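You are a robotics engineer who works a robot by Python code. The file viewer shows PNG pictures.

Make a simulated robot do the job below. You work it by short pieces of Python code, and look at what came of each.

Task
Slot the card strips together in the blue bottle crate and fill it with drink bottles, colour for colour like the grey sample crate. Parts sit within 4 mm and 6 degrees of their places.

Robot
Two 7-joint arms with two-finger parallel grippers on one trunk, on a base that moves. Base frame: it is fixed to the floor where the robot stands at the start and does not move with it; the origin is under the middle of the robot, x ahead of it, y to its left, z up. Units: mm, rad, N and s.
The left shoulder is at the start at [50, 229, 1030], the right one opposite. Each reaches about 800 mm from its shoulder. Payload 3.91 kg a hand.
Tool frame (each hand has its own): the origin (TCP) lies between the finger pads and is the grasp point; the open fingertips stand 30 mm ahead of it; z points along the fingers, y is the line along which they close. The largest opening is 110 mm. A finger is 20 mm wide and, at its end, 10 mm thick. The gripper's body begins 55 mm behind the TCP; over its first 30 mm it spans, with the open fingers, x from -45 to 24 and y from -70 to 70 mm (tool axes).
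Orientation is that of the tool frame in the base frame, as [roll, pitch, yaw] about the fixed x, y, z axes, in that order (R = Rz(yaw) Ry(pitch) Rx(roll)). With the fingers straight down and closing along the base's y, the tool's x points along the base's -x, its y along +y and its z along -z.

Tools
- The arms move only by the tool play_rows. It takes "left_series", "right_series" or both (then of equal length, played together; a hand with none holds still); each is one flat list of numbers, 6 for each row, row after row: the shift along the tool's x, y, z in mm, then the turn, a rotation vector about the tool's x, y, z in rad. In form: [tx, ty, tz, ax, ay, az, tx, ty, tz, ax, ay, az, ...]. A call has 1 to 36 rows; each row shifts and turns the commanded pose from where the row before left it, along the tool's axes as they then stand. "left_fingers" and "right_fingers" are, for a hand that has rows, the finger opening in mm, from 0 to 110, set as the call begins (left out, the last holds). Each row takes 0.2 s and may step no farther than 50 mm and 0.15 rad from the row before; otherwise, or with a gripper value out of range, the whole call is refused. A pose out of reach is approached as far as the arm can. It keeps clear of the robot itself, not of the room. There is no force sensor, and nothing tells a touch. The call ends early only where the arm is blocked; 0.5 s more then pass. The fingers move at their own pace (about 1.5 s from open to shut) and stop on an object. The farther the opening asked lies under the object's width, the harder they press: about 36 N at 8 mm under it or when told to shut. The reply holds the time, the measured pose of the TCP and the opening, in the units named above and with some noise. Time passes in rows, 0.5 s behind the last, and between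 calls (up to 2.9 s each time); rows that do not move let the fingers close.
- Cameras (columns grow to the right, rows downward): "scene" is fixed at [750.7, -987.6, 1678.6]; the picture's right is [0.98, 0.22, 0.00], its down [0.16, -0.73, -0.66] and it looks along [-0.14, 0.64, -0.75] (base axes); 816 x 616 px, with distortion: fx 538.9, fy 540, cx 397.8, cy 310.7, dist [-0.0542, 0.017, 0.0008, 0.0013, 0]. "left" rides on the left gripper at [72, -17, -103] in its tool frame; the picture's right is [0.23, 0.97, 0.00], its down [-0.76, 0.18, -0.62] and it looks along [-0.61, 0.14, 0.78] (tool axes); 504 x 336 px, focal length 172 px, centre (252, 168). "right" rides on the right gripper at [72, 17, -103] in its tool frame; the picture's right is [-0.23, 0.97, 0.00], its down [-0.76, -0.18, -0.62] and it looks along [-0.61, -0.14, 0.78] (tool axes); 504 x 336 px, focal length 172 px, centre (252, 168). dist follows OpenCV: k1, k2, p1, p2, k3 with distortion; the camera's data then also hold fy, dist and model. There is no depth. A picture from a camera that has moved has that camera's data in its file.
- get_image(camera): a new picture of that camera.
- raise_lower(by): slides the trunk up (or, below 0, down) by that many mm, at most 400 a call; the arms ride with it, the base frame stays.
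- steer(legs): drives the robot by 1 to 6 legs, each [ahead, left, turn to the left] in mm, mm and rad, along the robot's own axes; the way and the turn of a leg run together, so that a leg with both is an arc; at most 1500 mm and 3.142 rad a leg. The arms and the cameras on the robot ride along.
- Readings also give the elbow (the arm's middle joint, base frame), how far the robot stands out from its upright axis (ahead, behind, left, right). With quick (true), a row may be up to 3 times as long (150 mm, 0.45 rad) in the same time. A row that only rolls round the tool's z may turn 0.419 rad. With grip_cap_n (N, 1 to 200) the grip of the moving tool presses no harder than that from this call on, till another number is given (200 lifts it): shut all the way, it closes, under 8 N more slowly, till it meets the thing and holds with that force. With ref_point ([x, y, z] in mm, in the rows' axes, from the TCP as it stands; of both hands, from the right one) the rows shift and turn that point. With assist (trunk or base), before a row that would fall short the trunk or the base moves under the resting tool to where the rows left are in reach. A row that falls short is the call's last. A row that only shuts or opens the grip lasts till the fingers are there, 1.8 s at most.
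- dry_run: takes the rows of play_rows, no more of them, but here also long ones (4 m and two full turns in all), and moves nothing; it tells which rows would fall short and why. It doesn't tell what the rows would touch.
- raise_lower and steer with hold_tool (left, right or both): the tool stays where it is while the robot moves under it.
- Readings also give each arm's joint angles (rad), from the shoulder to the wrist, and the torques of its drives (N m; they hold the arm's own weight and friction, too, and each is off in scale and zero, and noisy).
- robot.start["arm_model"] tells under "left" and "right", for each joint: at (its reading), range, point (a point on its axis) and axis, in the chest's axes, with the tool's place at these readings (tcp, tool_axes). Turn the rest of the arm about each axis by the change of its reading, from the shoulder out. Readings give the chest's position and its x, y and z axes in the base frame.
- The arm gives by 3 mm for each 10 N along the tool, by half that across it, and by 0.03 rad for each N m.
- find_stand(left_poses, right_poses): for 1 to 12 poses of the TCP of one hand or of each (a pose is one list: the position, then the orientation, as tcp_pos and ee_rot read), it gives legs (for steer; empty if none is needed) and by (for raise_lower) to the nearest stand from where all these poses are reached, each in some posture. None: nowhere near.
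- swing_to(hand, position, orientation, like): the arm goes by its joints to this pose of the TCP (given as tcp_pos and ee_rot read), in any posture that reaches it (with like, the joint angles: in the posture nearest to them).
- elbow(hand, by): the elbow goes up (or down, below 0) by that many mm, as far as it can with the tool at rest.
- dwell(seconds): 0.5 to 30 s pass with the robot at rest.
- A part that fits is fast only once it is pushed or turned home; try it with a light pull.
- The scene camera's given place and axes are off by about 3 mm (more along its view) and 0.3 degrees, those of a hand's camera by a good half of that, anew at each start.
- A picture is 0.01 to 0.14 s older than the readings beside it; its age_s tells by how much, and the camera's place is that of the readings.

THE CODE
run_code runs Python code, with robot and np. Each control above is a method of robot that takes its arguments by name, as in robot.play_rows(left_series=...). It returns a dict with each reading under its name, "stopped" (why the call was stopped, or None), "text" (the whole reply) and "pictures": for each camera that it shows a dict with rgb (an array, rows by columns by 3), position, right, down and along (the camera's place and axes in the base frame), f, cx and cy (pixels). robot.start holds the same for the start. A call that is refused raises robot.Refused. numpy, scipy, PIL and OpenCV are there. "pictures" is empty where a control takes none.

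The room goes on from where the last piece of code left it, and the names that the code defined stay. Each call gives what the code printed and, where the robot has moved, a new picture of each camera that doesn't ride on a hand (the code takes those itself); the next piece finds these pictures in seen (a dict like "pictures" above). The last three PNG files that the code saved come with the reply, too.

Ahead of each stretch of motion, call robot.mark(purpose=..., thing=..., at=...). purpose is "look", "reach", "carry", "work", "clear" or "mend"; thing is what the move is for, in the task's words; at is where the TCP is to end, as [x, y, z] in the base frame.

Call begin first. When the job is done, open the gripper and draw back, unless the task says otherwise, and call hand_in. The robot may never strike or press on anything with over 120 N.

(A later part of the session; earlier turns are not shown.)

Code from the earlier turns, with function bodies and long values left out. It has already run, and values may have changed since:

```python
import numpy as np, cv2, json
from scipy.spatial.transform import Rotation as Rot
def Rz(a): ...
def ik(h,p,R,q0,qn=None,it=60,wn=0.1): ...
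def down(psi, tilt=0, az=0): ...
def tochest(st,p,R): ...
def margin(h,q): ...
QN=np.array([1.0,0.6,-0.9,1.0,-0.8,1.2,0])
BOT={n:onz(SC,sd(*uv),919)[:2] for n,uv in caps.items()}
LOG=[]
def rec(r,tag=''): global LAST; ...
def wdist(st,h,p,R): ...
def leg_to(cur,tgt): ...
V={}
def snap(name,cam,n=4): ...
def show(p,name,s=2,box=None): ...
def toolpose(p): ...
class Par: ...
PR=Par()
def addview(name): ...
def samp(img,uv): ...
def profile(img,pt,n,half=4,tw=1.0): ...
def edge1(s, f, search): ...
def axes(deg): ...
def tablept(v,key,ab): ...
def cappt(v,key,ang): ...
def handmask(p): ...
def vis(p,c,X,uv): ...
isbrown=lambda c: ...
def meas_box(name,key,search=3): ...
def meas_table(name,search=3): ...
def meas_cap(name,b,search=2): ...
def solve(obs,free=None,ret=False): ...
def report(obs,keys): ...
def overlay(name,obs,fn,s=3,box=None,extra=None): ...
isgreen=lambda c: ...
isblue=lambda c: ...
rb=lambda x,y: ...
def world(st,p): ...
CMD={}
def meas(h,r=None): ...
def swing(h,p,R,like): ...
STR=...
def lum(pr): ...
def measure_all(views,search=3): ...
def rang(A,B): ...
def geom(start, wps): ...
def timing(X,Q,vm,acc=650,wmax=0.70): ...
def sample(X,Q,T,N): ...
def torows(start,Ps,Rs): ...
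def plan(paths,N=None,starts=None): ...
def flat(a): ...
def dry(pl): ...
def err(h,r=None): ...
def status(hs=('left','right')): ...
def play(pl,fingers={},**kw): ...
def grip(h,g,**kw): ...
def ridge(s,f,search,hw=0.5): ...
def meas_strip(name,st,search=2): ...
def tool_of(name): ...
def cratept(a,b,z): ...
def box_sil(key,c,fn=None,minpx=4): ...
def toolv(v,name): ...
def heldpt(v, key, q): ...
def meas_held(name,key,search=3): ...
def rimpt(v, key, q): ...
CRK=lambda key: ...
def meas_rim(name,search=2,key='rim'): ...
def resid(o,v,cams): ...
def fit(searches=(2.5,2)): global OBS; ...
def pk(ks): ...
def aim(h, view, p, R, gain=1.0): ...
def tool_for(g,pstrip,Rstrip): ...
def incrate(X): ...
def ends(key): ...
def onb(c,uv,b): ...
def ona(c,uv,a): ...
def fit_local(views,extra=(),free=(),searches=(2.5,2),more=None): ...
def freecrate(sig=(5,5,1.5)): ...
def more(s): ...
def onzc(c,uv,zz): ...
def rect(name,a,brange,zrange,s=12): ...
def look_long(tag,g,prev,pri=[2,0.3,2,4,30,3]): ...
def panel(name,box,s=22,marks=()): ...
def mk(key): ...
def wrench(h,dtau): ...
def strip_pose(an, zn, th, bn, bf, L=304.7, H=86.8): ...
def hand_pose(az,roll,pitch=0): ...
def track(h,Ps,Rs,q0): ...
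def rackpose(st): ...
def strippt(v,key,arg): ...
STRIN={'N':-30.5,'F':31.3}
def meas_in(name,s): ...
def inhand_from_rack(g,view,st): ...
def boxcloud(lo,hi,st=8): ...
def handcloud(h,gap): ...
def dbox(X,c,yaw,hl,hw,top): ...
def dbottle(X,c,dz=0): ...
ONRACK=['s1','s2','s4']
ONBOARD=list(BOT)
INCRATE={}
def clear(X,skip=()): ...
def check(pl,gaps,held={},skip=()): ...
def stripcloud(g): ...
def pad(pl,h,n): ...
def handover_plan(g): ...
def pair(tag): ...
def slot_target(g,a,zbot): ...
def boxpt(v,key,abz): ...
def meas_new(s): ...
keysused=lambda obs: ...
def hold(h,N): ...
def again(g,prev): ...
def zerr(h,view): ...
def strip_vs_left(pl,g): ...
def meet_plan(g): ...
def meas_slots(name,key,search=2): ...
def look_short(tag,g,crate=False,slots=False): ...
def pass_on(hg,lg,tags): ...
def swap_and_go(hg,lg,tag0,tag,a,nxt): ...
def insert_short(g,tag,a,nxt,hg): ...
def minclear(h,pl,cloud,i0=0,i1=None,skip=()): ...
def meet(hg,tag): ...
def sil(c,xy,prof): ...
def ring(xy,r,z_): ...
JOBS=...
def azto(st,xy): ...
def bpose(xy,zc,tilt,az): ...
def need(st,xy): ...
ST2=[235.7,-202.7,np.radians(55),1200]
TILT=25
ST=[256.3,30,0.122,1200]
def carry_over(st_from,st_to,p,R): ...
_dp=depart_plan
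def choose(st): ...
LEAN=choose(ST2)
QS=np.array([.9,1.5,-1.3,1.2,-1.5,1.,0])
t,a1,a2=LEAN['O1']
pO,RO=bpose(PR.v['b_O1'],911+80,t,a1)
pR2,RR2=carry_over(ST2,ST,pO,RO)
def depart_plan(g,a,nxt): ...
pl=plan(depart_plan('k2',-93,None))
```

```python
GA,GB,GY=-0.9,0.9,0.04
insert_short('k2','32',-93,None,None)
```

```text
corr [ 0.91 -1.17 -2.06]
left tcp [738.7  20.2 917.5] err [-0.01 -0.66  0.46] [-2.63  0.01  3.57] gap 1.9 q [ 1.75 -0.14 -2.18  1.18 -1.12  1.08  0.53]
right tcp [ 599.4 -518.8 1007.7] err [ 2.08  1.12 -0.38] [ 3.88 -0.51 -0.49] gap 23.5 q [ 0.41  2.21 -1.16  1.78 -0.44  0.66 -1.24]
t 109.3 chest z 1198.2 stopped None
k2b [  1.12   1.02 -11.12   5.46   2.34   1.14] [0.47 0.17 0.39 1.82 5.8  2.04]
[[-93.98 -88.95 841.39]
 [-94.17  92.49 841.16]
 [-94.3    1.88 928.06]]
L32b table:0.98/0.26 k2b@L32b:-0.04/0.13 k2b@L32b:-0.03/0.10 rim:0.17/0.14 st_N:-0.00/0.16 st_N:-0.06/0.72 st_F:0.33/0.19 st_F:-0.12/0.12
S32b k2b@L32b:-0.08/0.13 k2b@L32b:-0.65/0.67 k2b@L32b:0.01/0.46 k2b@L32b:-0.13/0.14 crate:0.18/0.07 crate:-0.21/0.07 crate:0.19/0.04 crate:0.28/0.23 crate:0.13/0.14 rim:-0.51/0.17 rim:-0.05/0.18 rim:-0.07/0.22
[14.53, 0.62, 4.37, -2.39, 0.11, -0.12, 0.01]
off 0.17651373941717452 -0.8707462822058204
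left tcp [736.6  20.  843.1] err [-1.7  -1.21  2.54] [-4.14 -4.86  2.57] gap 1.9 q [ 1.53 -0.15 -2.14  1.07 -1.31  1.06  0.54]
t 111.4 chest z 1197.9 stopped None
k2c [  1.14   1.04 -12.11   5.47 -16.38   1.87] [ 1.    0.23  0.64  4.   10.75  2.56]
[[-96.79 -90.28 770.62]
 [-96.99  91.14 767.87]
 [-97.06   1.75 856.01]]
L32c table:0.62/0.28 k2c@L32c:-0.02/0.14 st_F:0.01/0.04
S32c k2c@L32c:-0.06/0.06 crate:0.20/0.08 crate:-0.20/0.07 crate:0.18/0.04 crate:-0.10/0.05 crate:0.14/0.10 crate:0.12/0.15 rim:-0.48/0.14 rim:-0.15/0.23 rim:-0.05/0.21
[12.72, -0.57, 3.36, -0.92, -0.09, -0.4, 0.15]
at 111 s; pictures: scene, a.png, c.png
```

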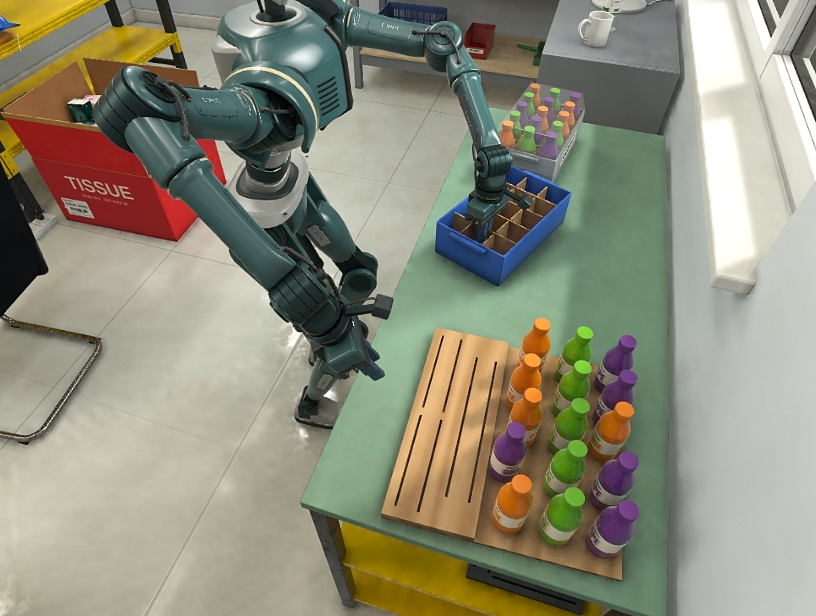

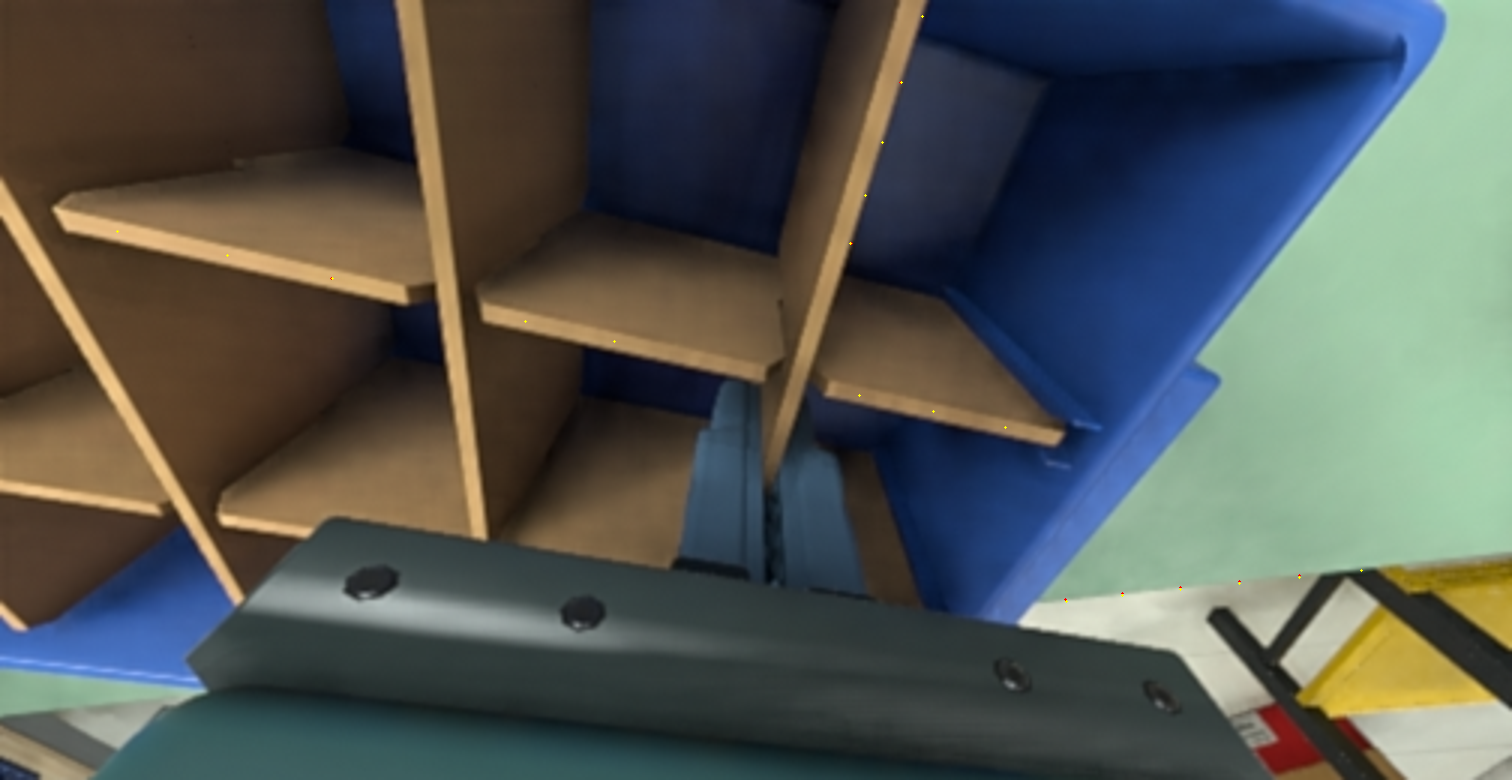

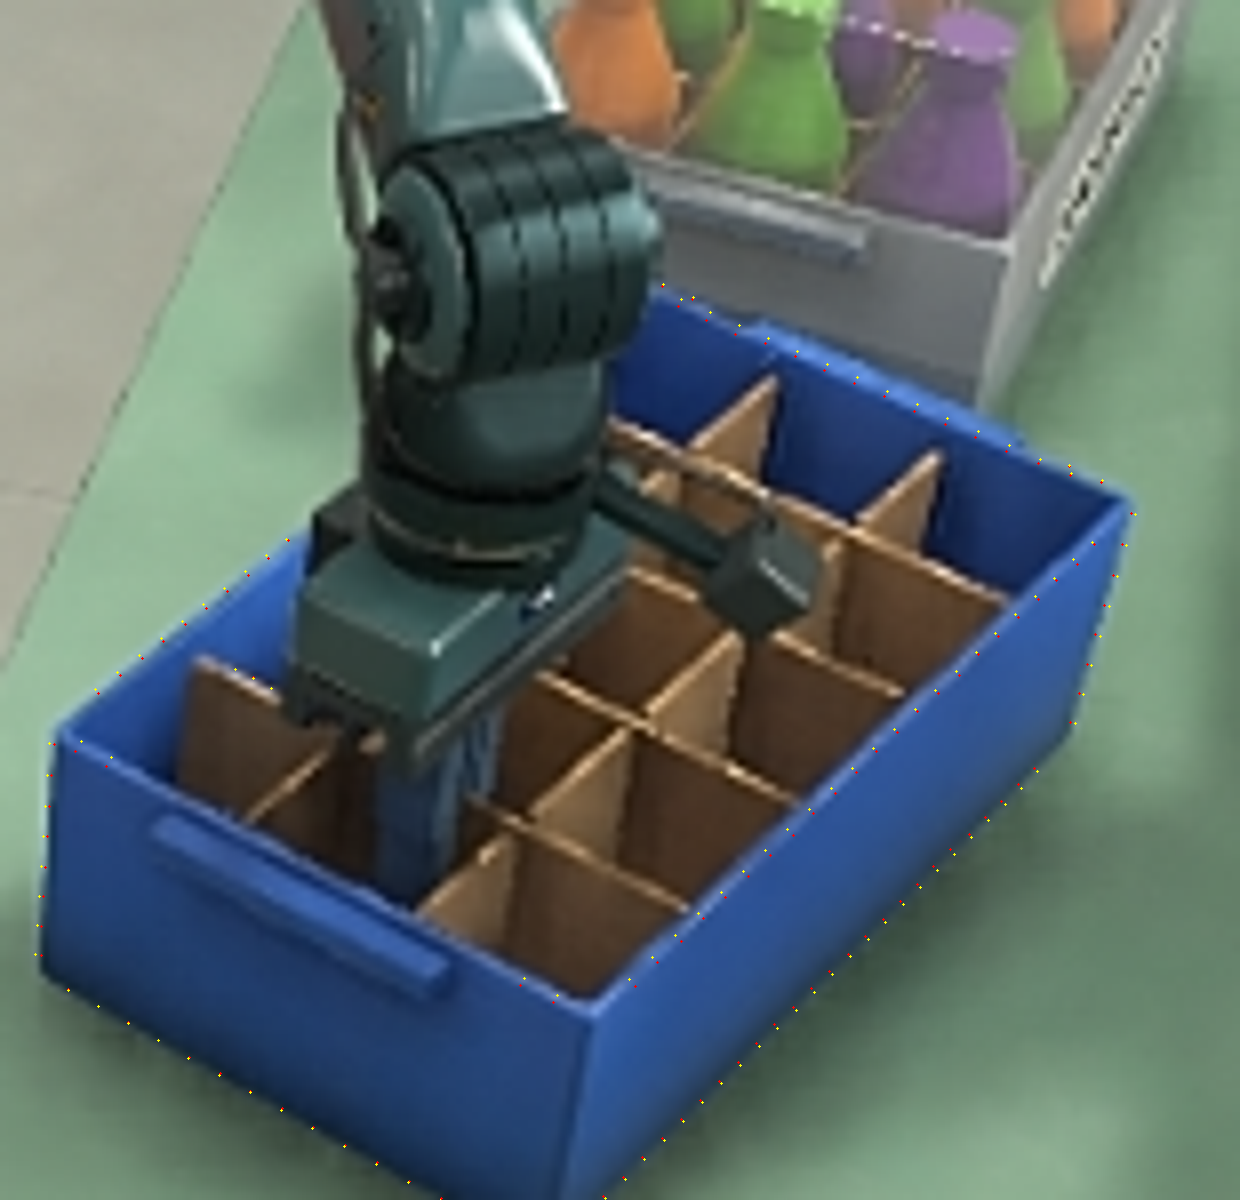

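```python
ppark=world(ST,np.array([365,305,-195.])); Rpark=down(-5,25,-5)
l0,Rl0=CMD['left']
pl=plan({'left':[dict(p=l0+[0,0,110],R=Rl0,r=50),dict(p=ppark,R=Rpark)]}); print(ppark,len(pl['left'][0]),dry(pl),minclear('left',pl,handcloud('left',30),2))
robot.mark(purpose='clear',thing='short card strip',at=[float(x) for x in ppark])
grip('left',30)
pl['right']=hold('right',len(pl['left'][0]))
play(pl,{'right':46}); status(); pair('33')
cur=np.mean([l[1]['robot x, y, heading'] for l in LOG[-30:]],0); print(cur, np.mean([l[1]['chest position'] for l in LOG[-30:]],0))
lg=leg_to(cur,ST2[:3]); print(lg)
for t in np.linspace(0,1,7):
    th=lg[2]*t+1e-9; Vm=np.array([[np.sin(th),-(1-np.cos(th))],[1-np.cos(th),np.sin(th)]])/lg[2]
    xy=cur[:2]+Rz(cur[2])[:2,:2]@Vm@lg[:2]; st=[*xy,cur[2]+th,1200]; a_,b_=axes(PR.v['table'][2])
    o=[]
    for h,g in (('left',30),('right',46)):
        p,R=carry_over(ST,st,*CMD[h]); o.append((p.round(),clear(handcloud(h,g)@R.T+p)))
    print(round((np.r_[xy-PR.v['table'][:2],0])@b_),o)
show(V['S33'],'c.png',8,(425,155,585,295))
```

```text
[ 581.47  377.15 1005.  ] 12 every row is in reach ('crate', 47)
left tcp [ 579.2  375.5 1004.8] err [-2.27 -1.65 -0.2 ] [-4.03  1.69  0.33] gap 30.3 q [ 2.05  1.54 -2.15  2.42 -1.93  1.15  0.75]
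right tcp [ 599.1 -518.7 1007.9] err [ 1.78  1.22 -0.18] [ 3.88 -0.51 -0.49] gap 46.1 q [ 0.41  2.2  -1.17  1.78 -0.44  0.66 -1.24]
t 115.1 chest z 1199.4 stopped None
[258.79  27.59   0.12] [ 255.6    31.   1202.35]
[-142.68962074123354, -190.89078623605096, 0.8359310885968811]
-312 [(array([ 583.,  375., 1005.]), ('sample', 115)), (array([ 601., -522., 1008.]), ('rack', 196))]
-325 [(array([ 515.,  381., 1005.]), ('sample', 178)), (array([ 657., -505., 1008.]), ('P4', 151))]
-333 [(array([ 446.,  378., 1005.]), ('table', 210)), (array([ 710., -480., 1008.]), ('P4', 114))]
-336 [(array([ 378.,  364., 1005.]), ('table', 210)), (array([ 758., -448., 1008.]), ('O3', 86))]
-334 [(array([ 313.,  342., 1005.]), ('table', 210)), (array([ 802., -410., 1008.]), ('O2', 62))]
-325 [(array([ 252.,  311., 1005.]), ('table', 210)), (array([ 841., -366., 1008.]), ('O2', 58))]
-312 [(array([ 195.,  271., 1005.]), ('table', 210)), (array([ 873., -317., 1008.]), ('O1', 58))]
at 115 s; pictures: scene, c.png
```

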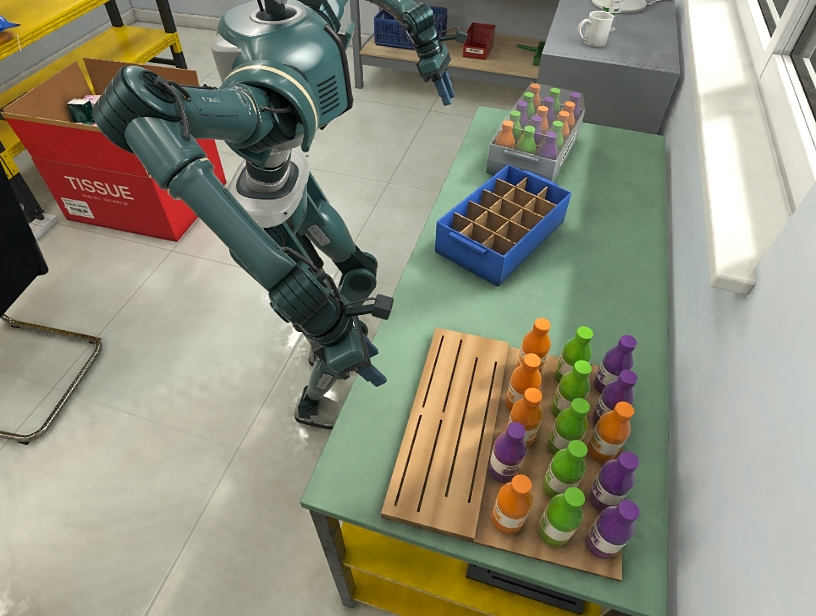

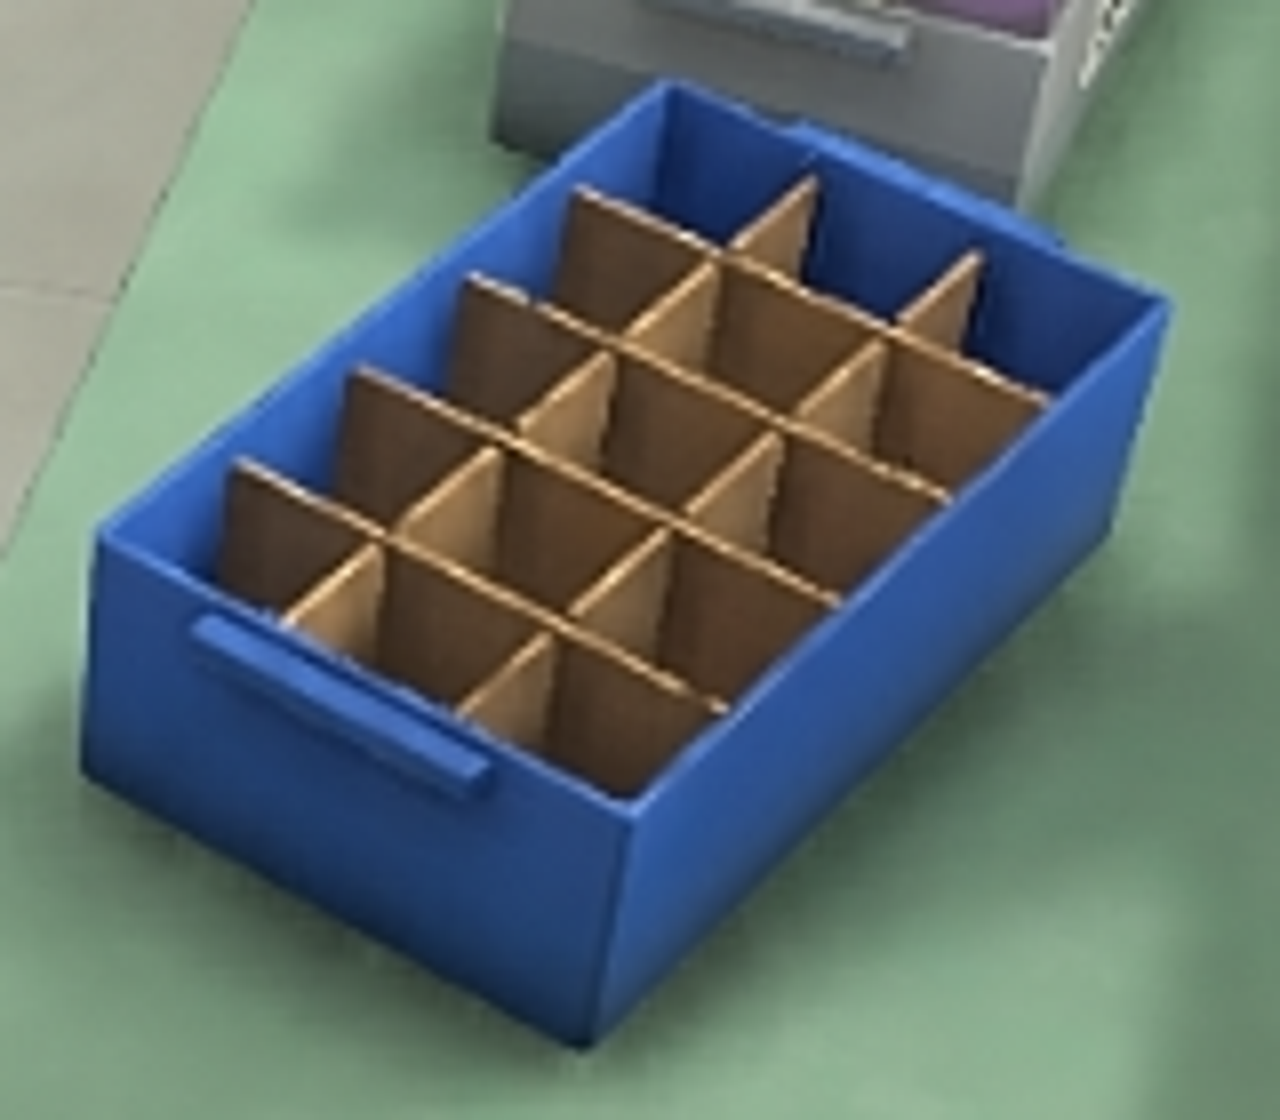

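```python
import inspect
print(lg, ST, ST2)
print(status(['left','right']))
print(LAST.keys())
```

```text
[-142.68962074123354, -190.89078623605096, 0.8359310885968811] [256.3, 30, 0.122, 1200] [235.7, -202.7, np.float64(0.9599310885968813), 1200]
left tcp [ 579.2  375.5 1004.8] err [-2.27 -1.65 -0.2 ] [-4.03  1.69  0.33] gap 30.3 q [ 2.05  1.54 -2.15  2.42 -1.93  1.15  0.75]
right tcp [ 599.1 -518.7 1007.9] err [ 1.78  1.22 -0.18] [ 3.88 -0.51 -0.49] gap 46.1 q [ 0.41  2.2  -1.17  1.78 -0.44  0.66 -1.24]
t 115.1 chest z 1199.4 stopped None
None
dict_keys(['stopped', 'text', 'time_s', 'left_tcp_pos', 'left_ee_rot', 'left_finger_gap', 'left_joint angles', 'left_joint torques', 'left_elbow', 'right_tcp_pos', 'right_ee_rot', 'right_finger_gap', 'right_joint angles', 'right_joint torques', 'right_elbow', "left joints allow a turn about the tool's z of", "right joints allow a turn about the tool's z of", 'trunk travel left (down, up)', 'robot x, y, heading', 'stands out', 'chest position', 'chest axes', 'pictures'])
at 115 s; pictures: none, as the robot has not moved
```

```python
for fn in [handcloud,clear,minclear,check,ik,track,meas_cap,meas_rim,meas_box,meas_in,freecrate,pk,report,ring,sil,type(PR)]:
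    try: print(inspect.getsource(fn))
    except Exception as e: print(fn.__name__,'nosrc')
print([k for k in PR.v.keys()])
print(ONBOARD, INCRATE, ONRACK)
show(V['S33'],'a.png',2)
```

```text
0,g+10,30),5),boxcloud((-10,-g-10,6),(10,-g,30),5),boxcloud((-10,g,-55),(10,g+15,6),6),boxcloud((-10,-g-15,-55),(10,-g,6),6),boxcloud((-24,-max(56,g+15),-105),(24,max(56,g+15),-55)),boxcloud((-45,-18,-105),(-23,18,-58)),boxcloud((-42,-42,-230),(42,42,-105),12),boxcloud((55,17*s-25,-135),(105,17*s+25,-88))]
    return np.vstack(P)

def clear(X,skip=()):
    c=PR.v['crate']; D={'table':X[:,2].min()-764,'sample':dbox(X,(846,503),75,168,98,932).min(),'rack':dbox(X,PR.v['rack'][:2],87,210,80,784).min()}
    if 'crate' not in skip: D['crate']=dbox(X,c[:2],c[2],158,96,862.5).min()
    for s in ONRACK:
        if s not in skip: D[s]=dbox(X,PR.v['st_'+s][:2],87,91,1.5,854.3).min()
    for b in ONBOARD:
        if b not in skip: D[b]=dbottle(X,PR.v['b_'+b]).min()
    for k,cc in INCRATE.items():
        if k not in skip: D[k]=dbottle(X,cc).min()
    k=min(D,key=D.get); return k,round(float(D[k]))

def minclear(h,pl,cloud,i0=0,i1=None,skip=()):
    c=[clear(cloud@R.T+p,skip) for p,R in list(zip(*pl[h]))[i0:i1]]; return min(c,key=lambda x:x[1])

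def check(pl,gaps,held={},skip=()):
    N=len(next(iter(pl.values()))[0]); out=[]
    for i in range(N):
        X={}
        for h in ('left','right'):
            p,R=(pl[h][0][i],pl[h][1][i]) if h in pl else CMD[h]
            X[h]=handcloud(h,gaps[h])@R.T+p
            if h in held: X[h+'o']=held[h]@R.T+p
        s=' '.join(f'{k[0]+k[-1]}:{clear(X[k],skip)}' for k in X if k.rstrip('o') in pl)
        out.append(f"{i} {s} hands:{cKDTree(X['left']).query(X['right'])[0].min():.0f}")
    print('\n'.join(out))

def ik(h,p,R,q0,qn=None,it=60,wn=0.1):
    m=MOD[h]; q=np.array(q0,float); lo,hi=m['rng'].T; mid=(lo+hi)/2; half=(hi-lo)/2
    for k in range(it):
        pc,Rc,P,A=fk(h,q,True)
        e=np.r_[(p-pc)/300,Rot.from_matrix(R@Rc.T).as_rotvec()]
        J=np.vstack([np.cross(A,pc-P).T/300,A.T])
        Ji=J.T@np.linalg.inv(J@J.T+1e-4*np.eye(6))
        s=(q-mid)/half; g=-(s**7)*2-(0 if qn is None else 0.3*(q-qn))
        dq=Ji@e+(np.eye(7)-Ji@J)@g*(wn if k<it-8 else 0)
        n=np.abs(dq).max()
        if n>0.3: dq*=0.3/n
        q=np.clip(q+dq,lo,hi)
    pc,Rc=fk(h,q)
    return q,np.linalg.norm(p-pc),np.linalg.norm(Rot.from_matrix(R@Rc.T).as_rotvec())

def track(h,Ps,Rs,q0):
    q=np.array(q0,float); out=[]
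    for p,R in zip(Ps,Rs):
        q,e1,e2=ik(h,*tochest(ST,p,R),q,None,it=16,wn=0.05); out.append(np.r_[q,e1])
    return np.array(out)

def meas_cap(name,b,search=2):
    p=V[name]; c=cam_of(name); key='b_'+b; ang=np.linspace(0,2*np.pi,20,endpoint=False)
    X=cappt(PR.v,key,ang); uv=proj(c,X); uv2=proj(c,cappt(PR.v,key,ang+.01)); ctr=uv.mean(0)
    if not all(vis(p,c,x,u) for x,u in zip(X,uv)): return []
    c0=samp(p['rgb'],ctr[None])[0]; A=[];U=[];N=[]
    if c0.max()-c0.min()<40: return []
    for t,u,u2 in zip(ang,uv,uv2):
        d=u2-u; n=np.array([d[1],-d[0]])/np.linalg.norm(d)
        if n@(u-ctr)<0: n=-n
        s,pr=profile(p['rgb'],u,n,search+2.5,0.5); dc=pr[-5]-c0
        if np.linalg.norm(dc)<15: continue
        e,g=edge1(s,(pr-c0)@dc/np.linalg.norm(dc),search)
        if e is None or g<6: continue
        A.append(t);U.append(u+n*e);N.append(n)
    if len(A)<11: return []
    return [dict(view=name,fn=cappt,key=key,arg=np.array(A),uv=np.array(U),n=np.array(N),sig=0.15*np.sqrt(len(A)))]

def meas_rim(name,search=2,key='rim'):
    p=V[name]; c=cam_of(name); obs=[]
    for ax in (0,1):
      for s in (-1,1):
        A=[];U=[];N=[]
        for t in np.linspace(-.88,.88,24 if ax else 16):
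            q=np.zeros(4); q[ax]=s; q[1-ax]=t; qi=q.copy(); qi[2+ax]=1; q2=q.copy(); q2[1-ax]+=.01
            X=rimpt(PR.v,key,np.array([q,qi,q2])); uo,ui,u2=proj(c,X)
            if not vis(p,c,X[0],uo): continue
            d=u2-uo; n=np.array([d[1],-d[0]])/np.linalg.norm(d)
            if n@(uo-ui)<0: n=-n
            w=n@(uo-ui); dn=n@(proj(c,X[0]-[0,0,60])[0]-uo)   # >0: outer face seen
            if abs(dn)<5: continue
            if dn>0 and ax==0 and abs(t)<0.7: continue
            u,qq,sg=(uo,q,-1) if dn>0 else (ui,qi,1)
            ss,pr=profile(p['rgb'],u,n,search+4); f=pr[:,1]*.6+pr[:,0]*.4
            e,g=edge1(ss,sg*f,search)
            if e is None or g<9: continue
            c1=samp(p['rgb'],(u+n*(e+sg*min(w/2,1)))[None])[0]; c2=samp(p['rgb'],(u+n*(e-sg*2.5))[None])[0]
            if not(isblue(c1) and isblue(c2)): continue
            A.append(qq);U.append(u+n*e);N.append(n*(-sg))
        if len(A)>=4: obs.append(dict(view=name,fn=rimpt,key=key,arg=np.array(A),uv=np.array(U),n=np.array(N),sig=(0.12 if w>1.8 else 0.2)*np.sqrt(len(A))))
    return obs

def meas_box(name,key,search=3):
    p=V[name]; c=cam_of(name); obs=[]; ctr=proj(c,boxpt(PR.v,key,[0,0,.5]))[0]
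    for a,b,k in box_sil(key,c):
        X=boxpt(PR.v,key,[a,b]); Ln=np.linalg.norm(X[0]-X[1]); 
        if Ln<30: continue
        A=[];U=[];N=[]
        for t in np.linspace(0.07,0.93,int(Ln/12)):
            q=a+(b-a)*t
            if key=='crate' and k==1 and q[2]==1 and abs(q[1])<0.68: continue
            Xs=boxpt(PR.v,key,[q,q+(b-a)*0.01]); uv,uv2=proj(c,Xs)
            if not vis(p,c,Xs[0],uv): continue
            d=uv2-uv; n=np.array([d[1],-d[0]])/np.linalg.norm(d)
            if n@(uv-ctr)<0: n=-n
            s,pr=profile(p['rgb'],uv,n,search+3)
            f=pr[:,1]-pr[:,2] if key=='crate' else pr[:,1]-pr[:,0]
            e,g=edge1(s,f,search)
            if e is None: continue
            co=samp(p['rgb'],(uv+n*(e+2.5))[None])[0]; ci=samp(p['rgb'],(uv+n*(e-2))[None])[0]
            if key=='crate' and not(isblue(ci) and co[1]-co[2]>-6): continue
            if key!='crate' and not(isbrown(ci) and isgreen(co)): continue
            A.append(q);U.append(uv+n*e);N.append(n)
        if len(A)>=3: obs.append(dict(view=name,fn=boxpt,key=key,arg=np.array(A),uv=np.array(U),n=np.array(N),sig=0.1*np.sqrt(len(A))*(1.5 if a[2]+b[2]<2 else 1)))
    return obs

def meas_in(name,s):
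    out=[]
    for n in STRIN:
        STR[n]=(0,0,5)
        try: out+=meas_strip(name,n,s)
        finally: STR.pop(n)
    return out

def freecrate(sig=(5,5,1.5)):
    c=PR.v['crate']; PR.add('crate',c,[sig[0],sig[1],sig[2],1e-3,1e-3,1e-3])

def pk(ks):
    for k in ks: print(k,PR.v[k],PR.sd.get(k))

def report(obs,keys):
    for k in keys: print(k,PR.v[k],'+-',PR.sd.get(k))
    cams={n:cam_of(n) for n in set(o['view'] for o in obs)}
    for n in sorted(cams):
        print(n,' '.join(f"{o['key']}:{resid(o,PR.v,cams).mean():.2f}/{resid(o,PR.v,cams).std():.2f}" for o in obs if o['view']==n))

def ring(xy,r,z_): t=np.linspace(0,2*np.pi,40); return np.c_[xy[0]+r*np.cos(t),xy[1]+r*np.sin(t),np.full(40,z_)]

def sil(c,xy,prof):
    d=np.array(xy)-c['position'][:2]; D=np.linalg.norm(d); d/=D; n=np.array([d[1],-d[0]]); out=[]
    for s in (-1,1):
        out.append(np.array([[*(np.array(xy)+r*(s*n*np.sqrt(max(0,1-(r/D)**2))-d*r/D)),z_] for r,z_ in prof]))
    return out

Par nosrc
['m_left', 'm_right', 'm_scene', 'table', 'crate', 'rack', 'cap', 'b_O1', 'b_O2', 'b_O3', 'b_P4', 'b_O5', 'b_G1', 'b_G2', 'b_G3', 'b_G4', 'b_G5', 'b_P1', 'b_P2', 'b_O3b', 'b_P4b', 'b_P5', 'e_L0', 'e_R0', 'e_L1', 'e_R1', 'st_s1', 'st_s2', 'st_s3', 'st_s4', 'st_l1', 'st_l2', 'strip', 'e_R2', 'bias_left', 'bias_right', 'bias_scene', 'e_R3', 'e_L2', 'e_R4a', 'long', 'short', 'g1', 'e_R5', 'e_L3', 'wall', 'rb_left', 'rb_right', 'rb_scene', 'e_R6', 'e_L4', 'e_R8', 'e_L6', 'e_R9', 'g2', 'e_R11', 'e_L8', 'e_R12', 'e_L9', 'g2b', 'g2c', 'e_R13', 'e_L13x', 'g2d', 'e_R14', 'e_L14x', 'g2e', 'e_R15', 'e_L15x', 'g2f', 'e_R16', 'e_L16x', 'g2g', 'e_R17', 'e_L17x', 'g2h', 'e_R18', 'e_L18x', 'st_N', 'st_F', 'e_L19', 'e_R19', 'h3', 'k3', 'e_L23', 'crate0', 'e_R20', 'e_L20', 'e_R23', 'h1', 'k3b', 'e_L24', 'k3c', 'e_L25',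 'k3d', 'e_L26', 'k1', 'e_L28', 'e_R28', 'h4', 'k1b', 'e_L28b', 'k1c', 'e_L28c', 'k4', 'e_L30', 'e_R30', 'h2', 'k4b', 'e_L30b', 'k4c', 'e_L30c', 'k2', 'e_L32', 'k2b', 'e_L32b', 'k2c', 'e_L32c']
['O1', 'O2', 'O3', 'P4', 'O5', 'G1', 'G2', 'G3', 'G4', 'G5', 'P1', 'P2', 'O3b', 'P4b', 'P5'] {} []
at 115 s; pictures: a.png
```

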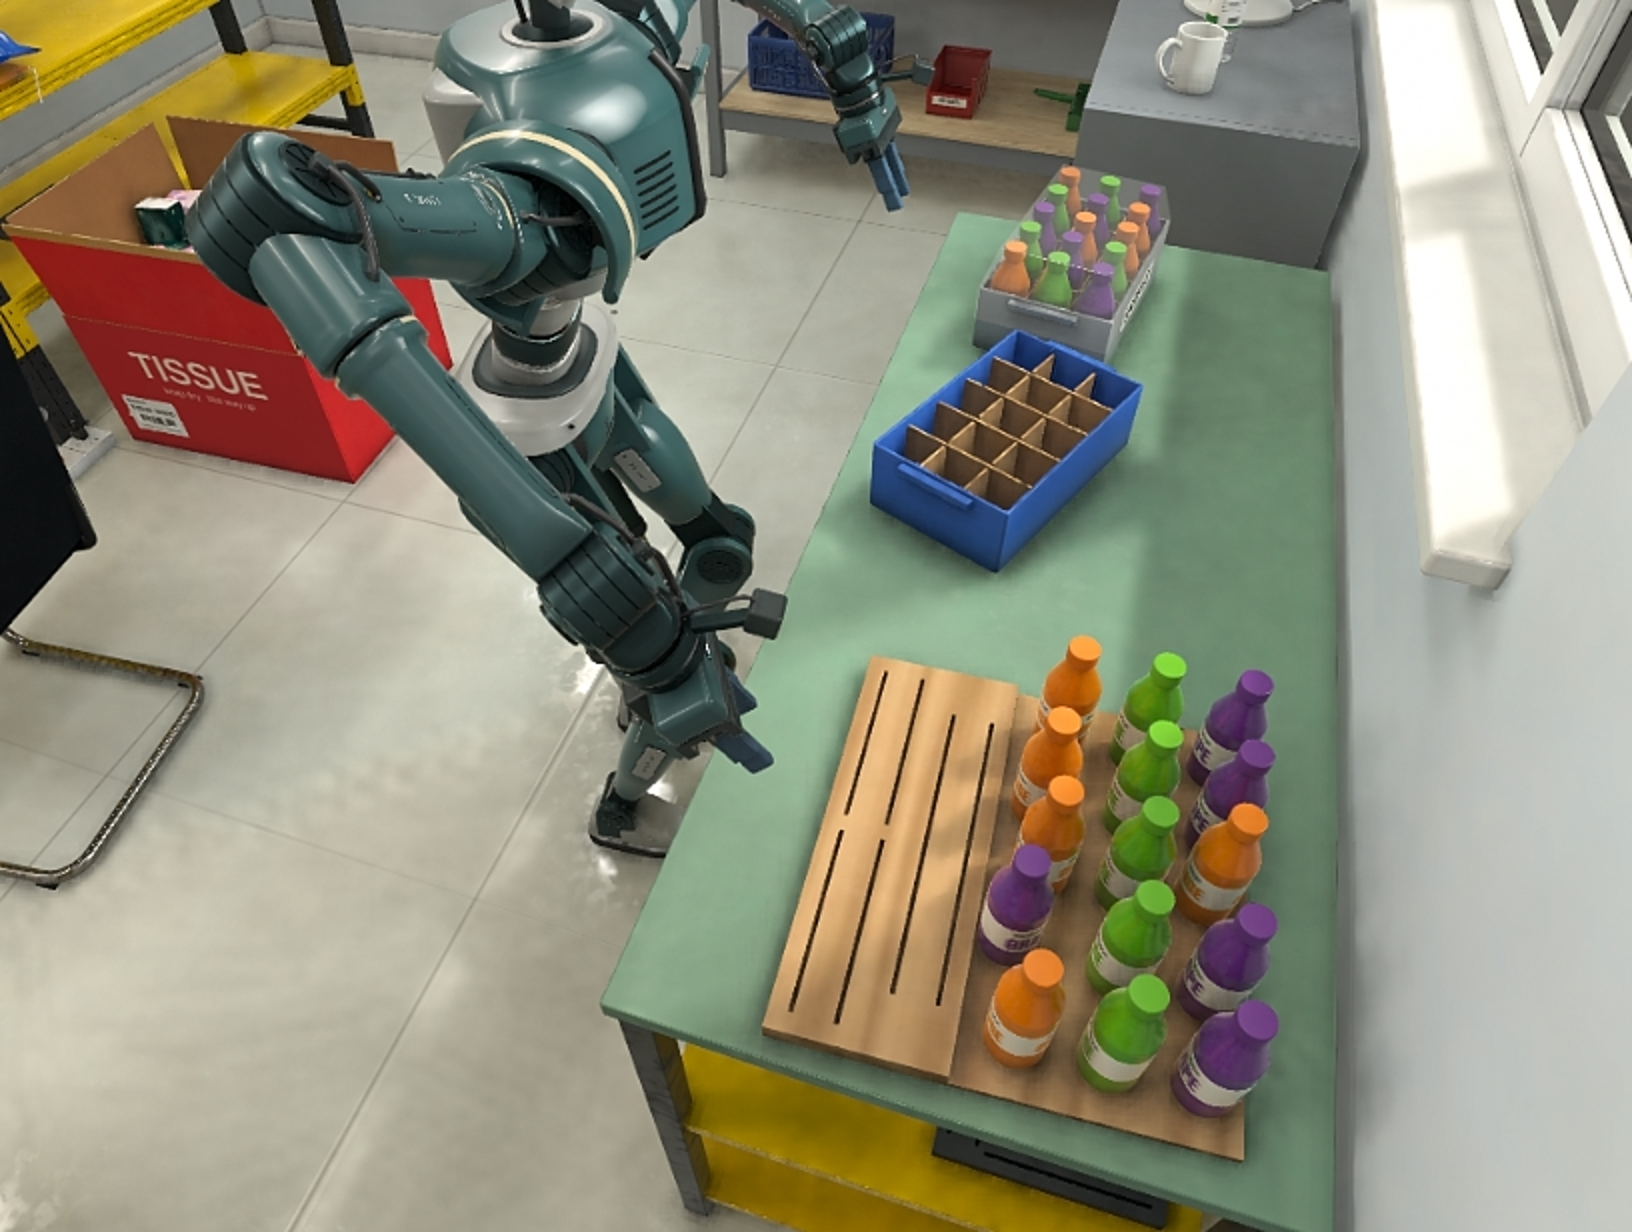

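```python
show(V['S33'],'a.png',8,(480,70,600,190))
robot.mark(purpose='reach',thing='drink bottle',at=[874,-312,928])
r=rec(robot.steer(legs=[[float(x) for x in lg]]),'steer')
print(r['text'])
```

```text
time_s: 117.7
left_tcp_pos: [192.4, 272.1, 1003.3]
left_ee_rot: [3.138, -0.432, 0.754]
left_finger_gap: 30.3
left_joint angles: [2.046, 1.534, -2.154, 2.419, -1.93, 1.154, 0.75]
left_joint torques: [5.59, -4.77, 4.79, 0.19, -0.12, -0.29, -0.03]
left_elbow: [-162.9, 176.2, 1198.5]
right_tcp_pos: [869.9, -313.1, 1007.6]
right_ee_rot: [-3.139, -0.454, 1.307]
right_finger_gap: 46.1
right_joint angles: [0.408, 2.204, -1.166, 1.782, -0.438, 0.658, -1.241]
right_joint torques: [2.23, 14.59, 3.41, -2.15, 0.45, -0.31, -0.06]
right_elbow: [628.2, -490.3, 1357.3]
trunk travel left (down, up): [-420.0, 83.0]
robot x, y, heading: [231.3, -201.1, 0.959]
stands out: [409.0, 295.0, 602.0, 668.0]
chest position: [231.7, -199.0, 1199.6]
chest axes: [[0.5744, 0.8186, -0.0003], [-0.8186, 0.5744, -0.0004], [-0.0001, 0.0005, 1.0]]
at 118 s; pictures: scene, a.png
```

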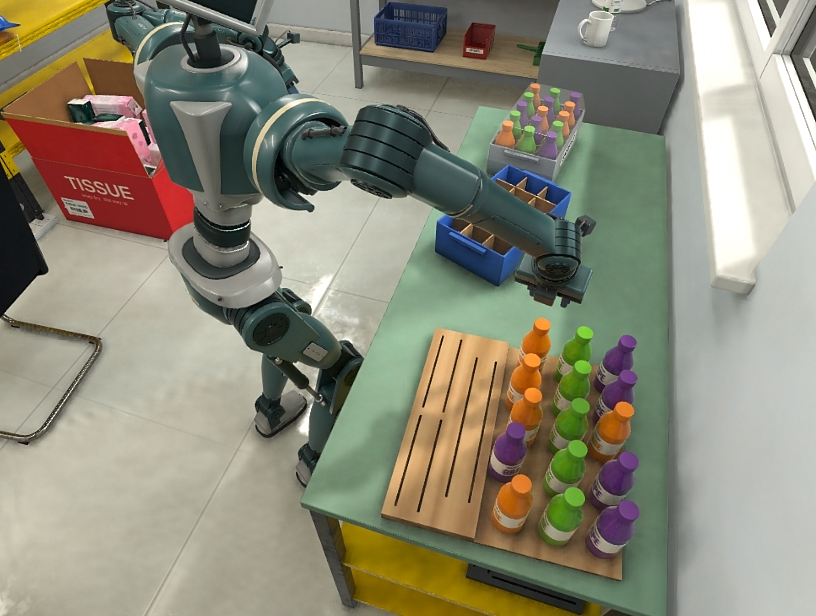

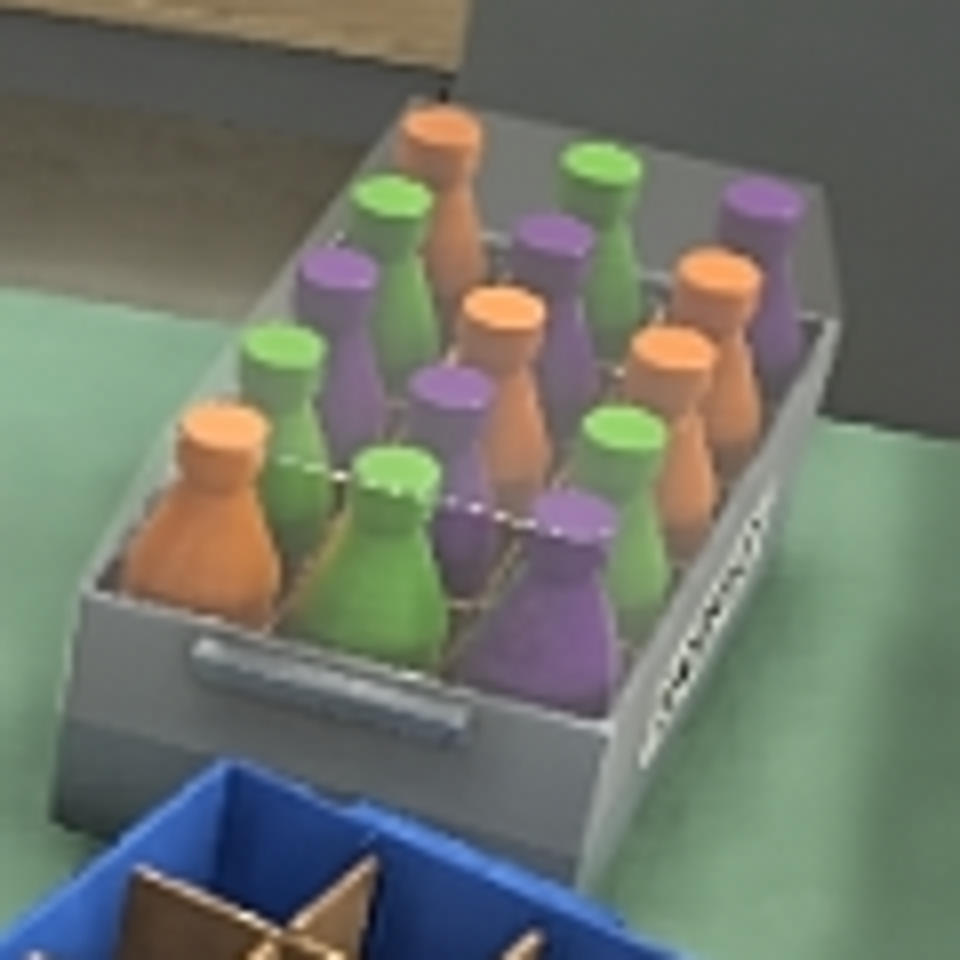

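```python
ST=[231.5,-200.5,0.959,1200]
pair('40')
CMD['left']=toolpose(V['L40']); CMD['right']=toolpose(V['R40'])
print(CMD['right'][0], Rot.from_matrix(CMD['right'][1]).as_euler('xyz'))
o=fit_local(['R40'],searches=(3,2))
report(o,['e_R40'])
overlay('R40',o,'a.png',3)
```

```text
[ 870.62 -312.75 1008.29] [-3.14 -0.46  1.31]
e_R40 [ 0.34  0.64  0.19  0.1  -0.14 -0.65] +- [0.19 0.16 0.24 0.54 0.53 0.4 ]
R40 crate:0.20/0.34 crate:0.18/0.09 crate:0.96/0.07 table:0.01/0.08 b_G1:0.00/0.42 b_P1:0.24/0.21 rim:-0.37/0.21
at 118 s; pictures: a.png
```

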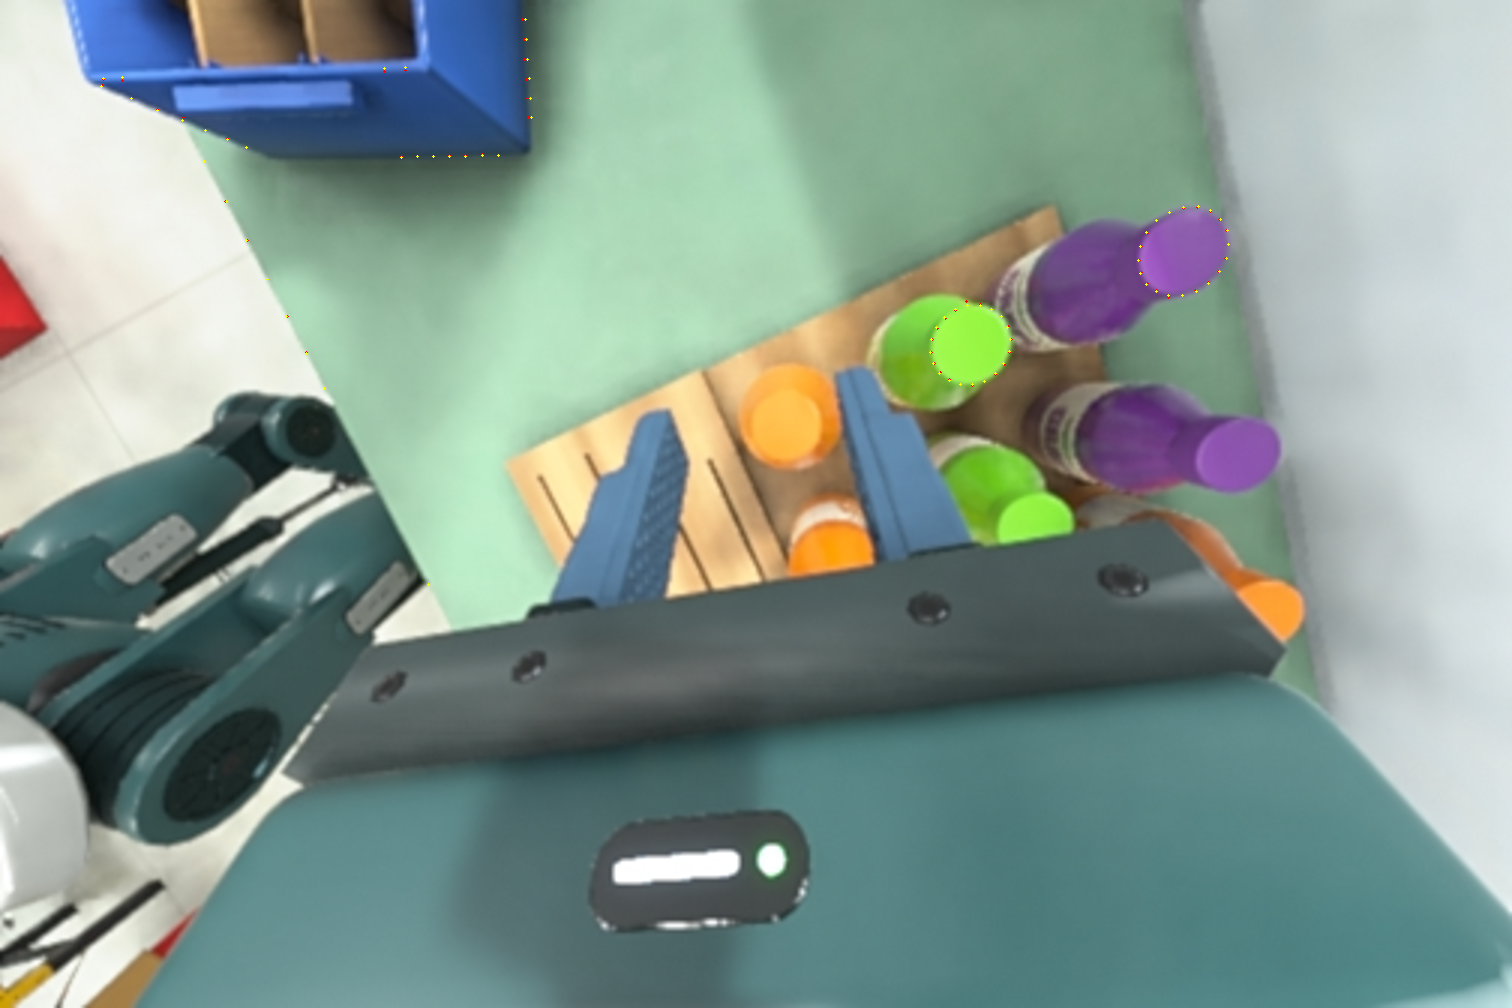

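```python
print(PR.v['cap'])
ex=[ring(PR.v['b_'+b],15,919) for b in ['O1','O2','G2','P2','G1']]
overlay('R40',[],'a.png',8,(200,80,380,220),extra=ex)
b='O1'; t_,a1,a2=LEAN[b]
p,R=bpose(PR.v['b_'+b],911,t_,a1)
print(p)
pl=plan({'right':[dict(p=p+[0,0,35],R=R,r=25),dict(p=p,R=R,v=110)]})
print(len(pl['right'][0]),dry(pl))
print(minclear('right',pl,handcloud('right',46)))
print(STR, STRIN if 'STRIN' in globals() else None)
for k in ['st_N','st_F','strip','long','short','wall']: print(k,PR.v[k])
```

```text
[918.61  14.85]
[ 871.98 -316.64  928.22]
4 every row is in reach
('O1', 8)
{'s1': (684.8, -360, 3), 's2': (674.4, -559, 3), 's3': (724.4, -362.5, 3), 's4': (714, -561, 3), 'l1': (759, -470, 5), 'l2': (799, -472, 5)} {'N': -30.5, 'F': 31.3}
st_N [754.6  119.05  61.73 854.62]
st_F [808.83  89.1   61.68 854.76]
strip [853.82  62.06   6.07]
long [305.15  86.9 ]
short [181.44  86.78]
wall [3.61]
at 118 s; pictures: scene, a.png
```

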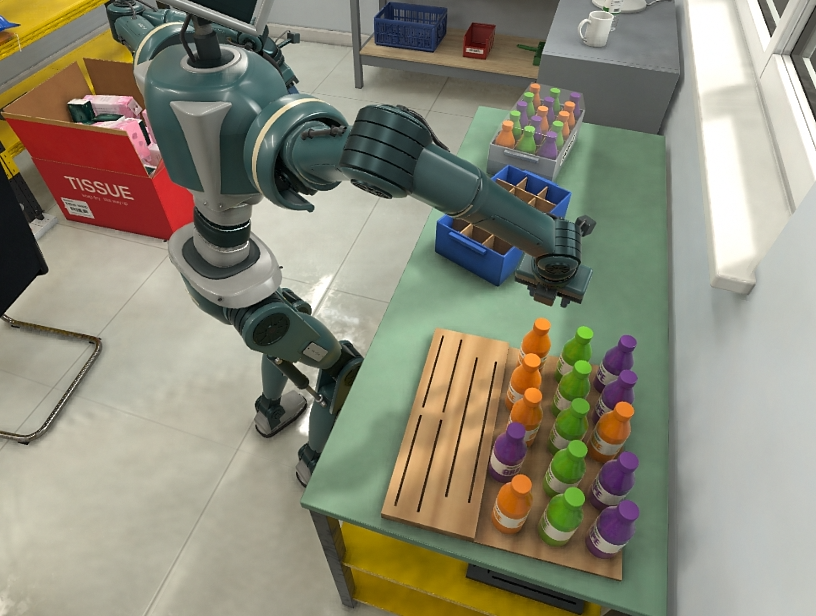

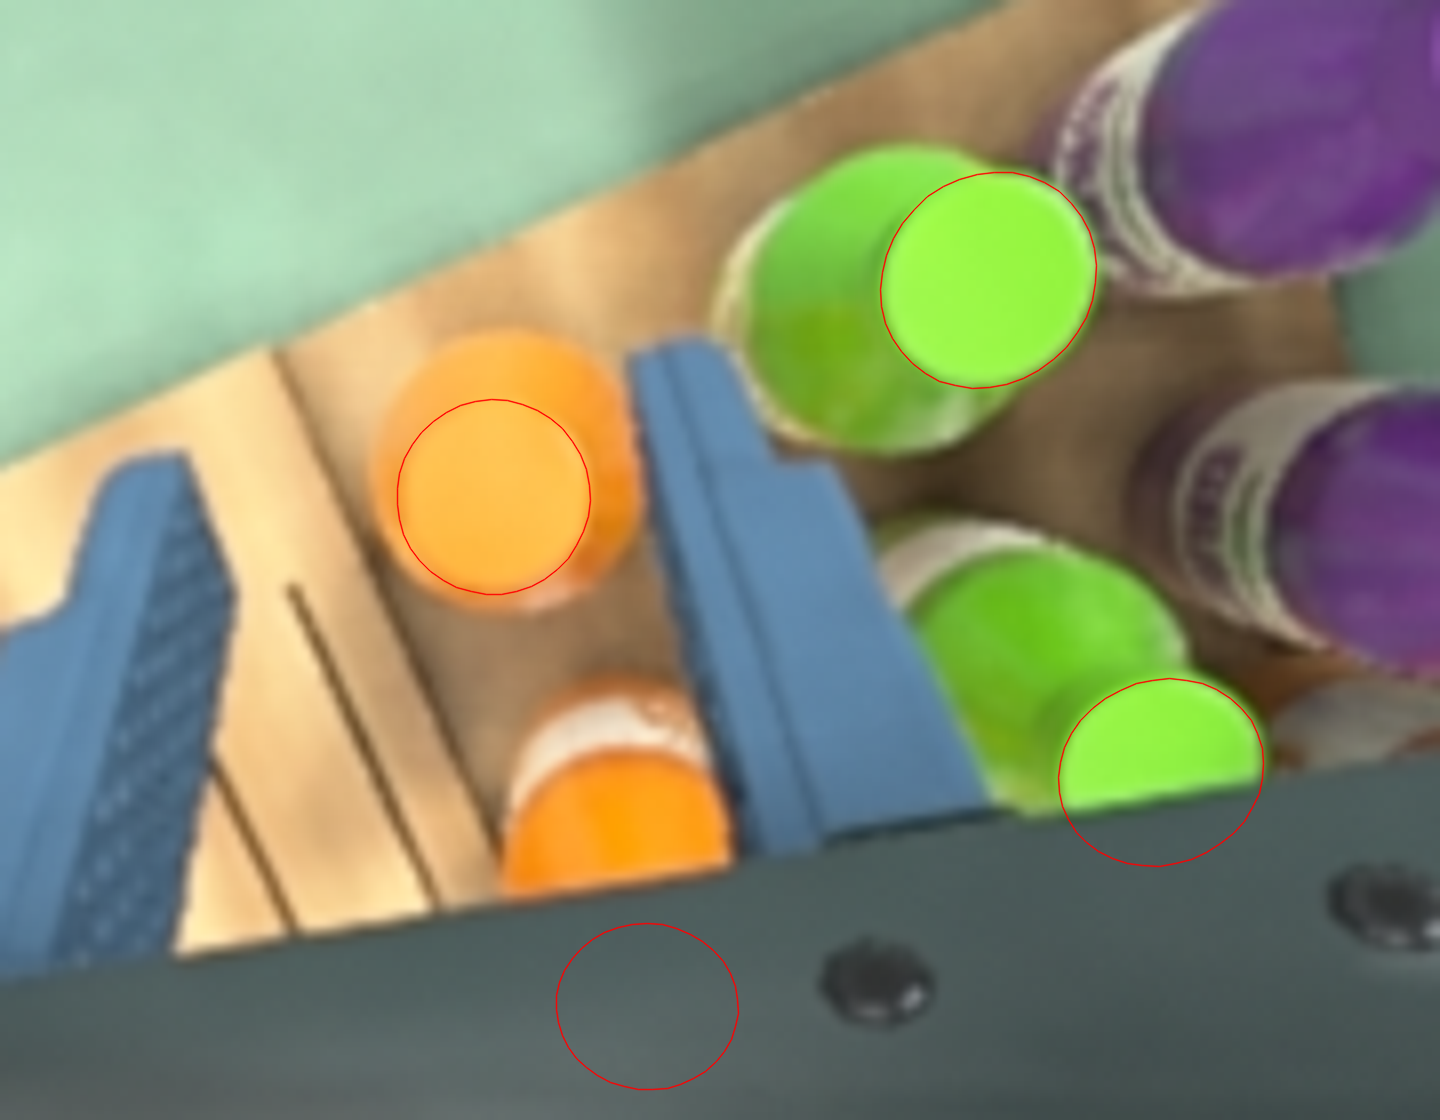

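```python
robot.mark(purpose='reach',thing='orange drink bottle',at=[float(x) for x in p])
play(pl); status(['right'])
def rsnap(name,n=3):
    snap(name,'right',n); V[name]['gone']=['l1','l2','s1','s2','s3','s4']+[b for b in BOT if b not in ONBOARD]; return V[name]
rsnap('R41')
o=fit_local(['R41'],searches=(2.5,2)); report(o,['e_R41'])
t,Rt=tool_of('R41'); print('cap in tool',Rt.T@(np.r_[PR.v['b_O1'][:2],911]-t), Rot.from_matrix(Rt@R.T).as_rotvec()*1000)
overlay('R41',o,'a.png',3,extra=[ring(PR.v['b_O1'],15,919)])
```

```text
right tcp [ 871.4 -317.4  928.8] err [-0.58 -0.76  0.58] [ 1.38 -1.08 -1.98] gap 46.1 q [ 0.36  2.05 -1.25  1.76 -0.47  0.45 -1.22]
t 119.0 chest z 1200.9 stopped None
e_R41 [ 0.28  0.29  0.09 -0.07 -0.16  0.06] +- [0.12 0.13 0.24 0.58 0.53 0.58]
R41 table:-0.05/0.11 b_O1:-0.00/0.27 b_G1:0.38/0.28
cap in tool [-0.18  0.25 19.82] [ 2.12 -1.55 -1.41]
at 119 s; pictures: scene, a.png
```

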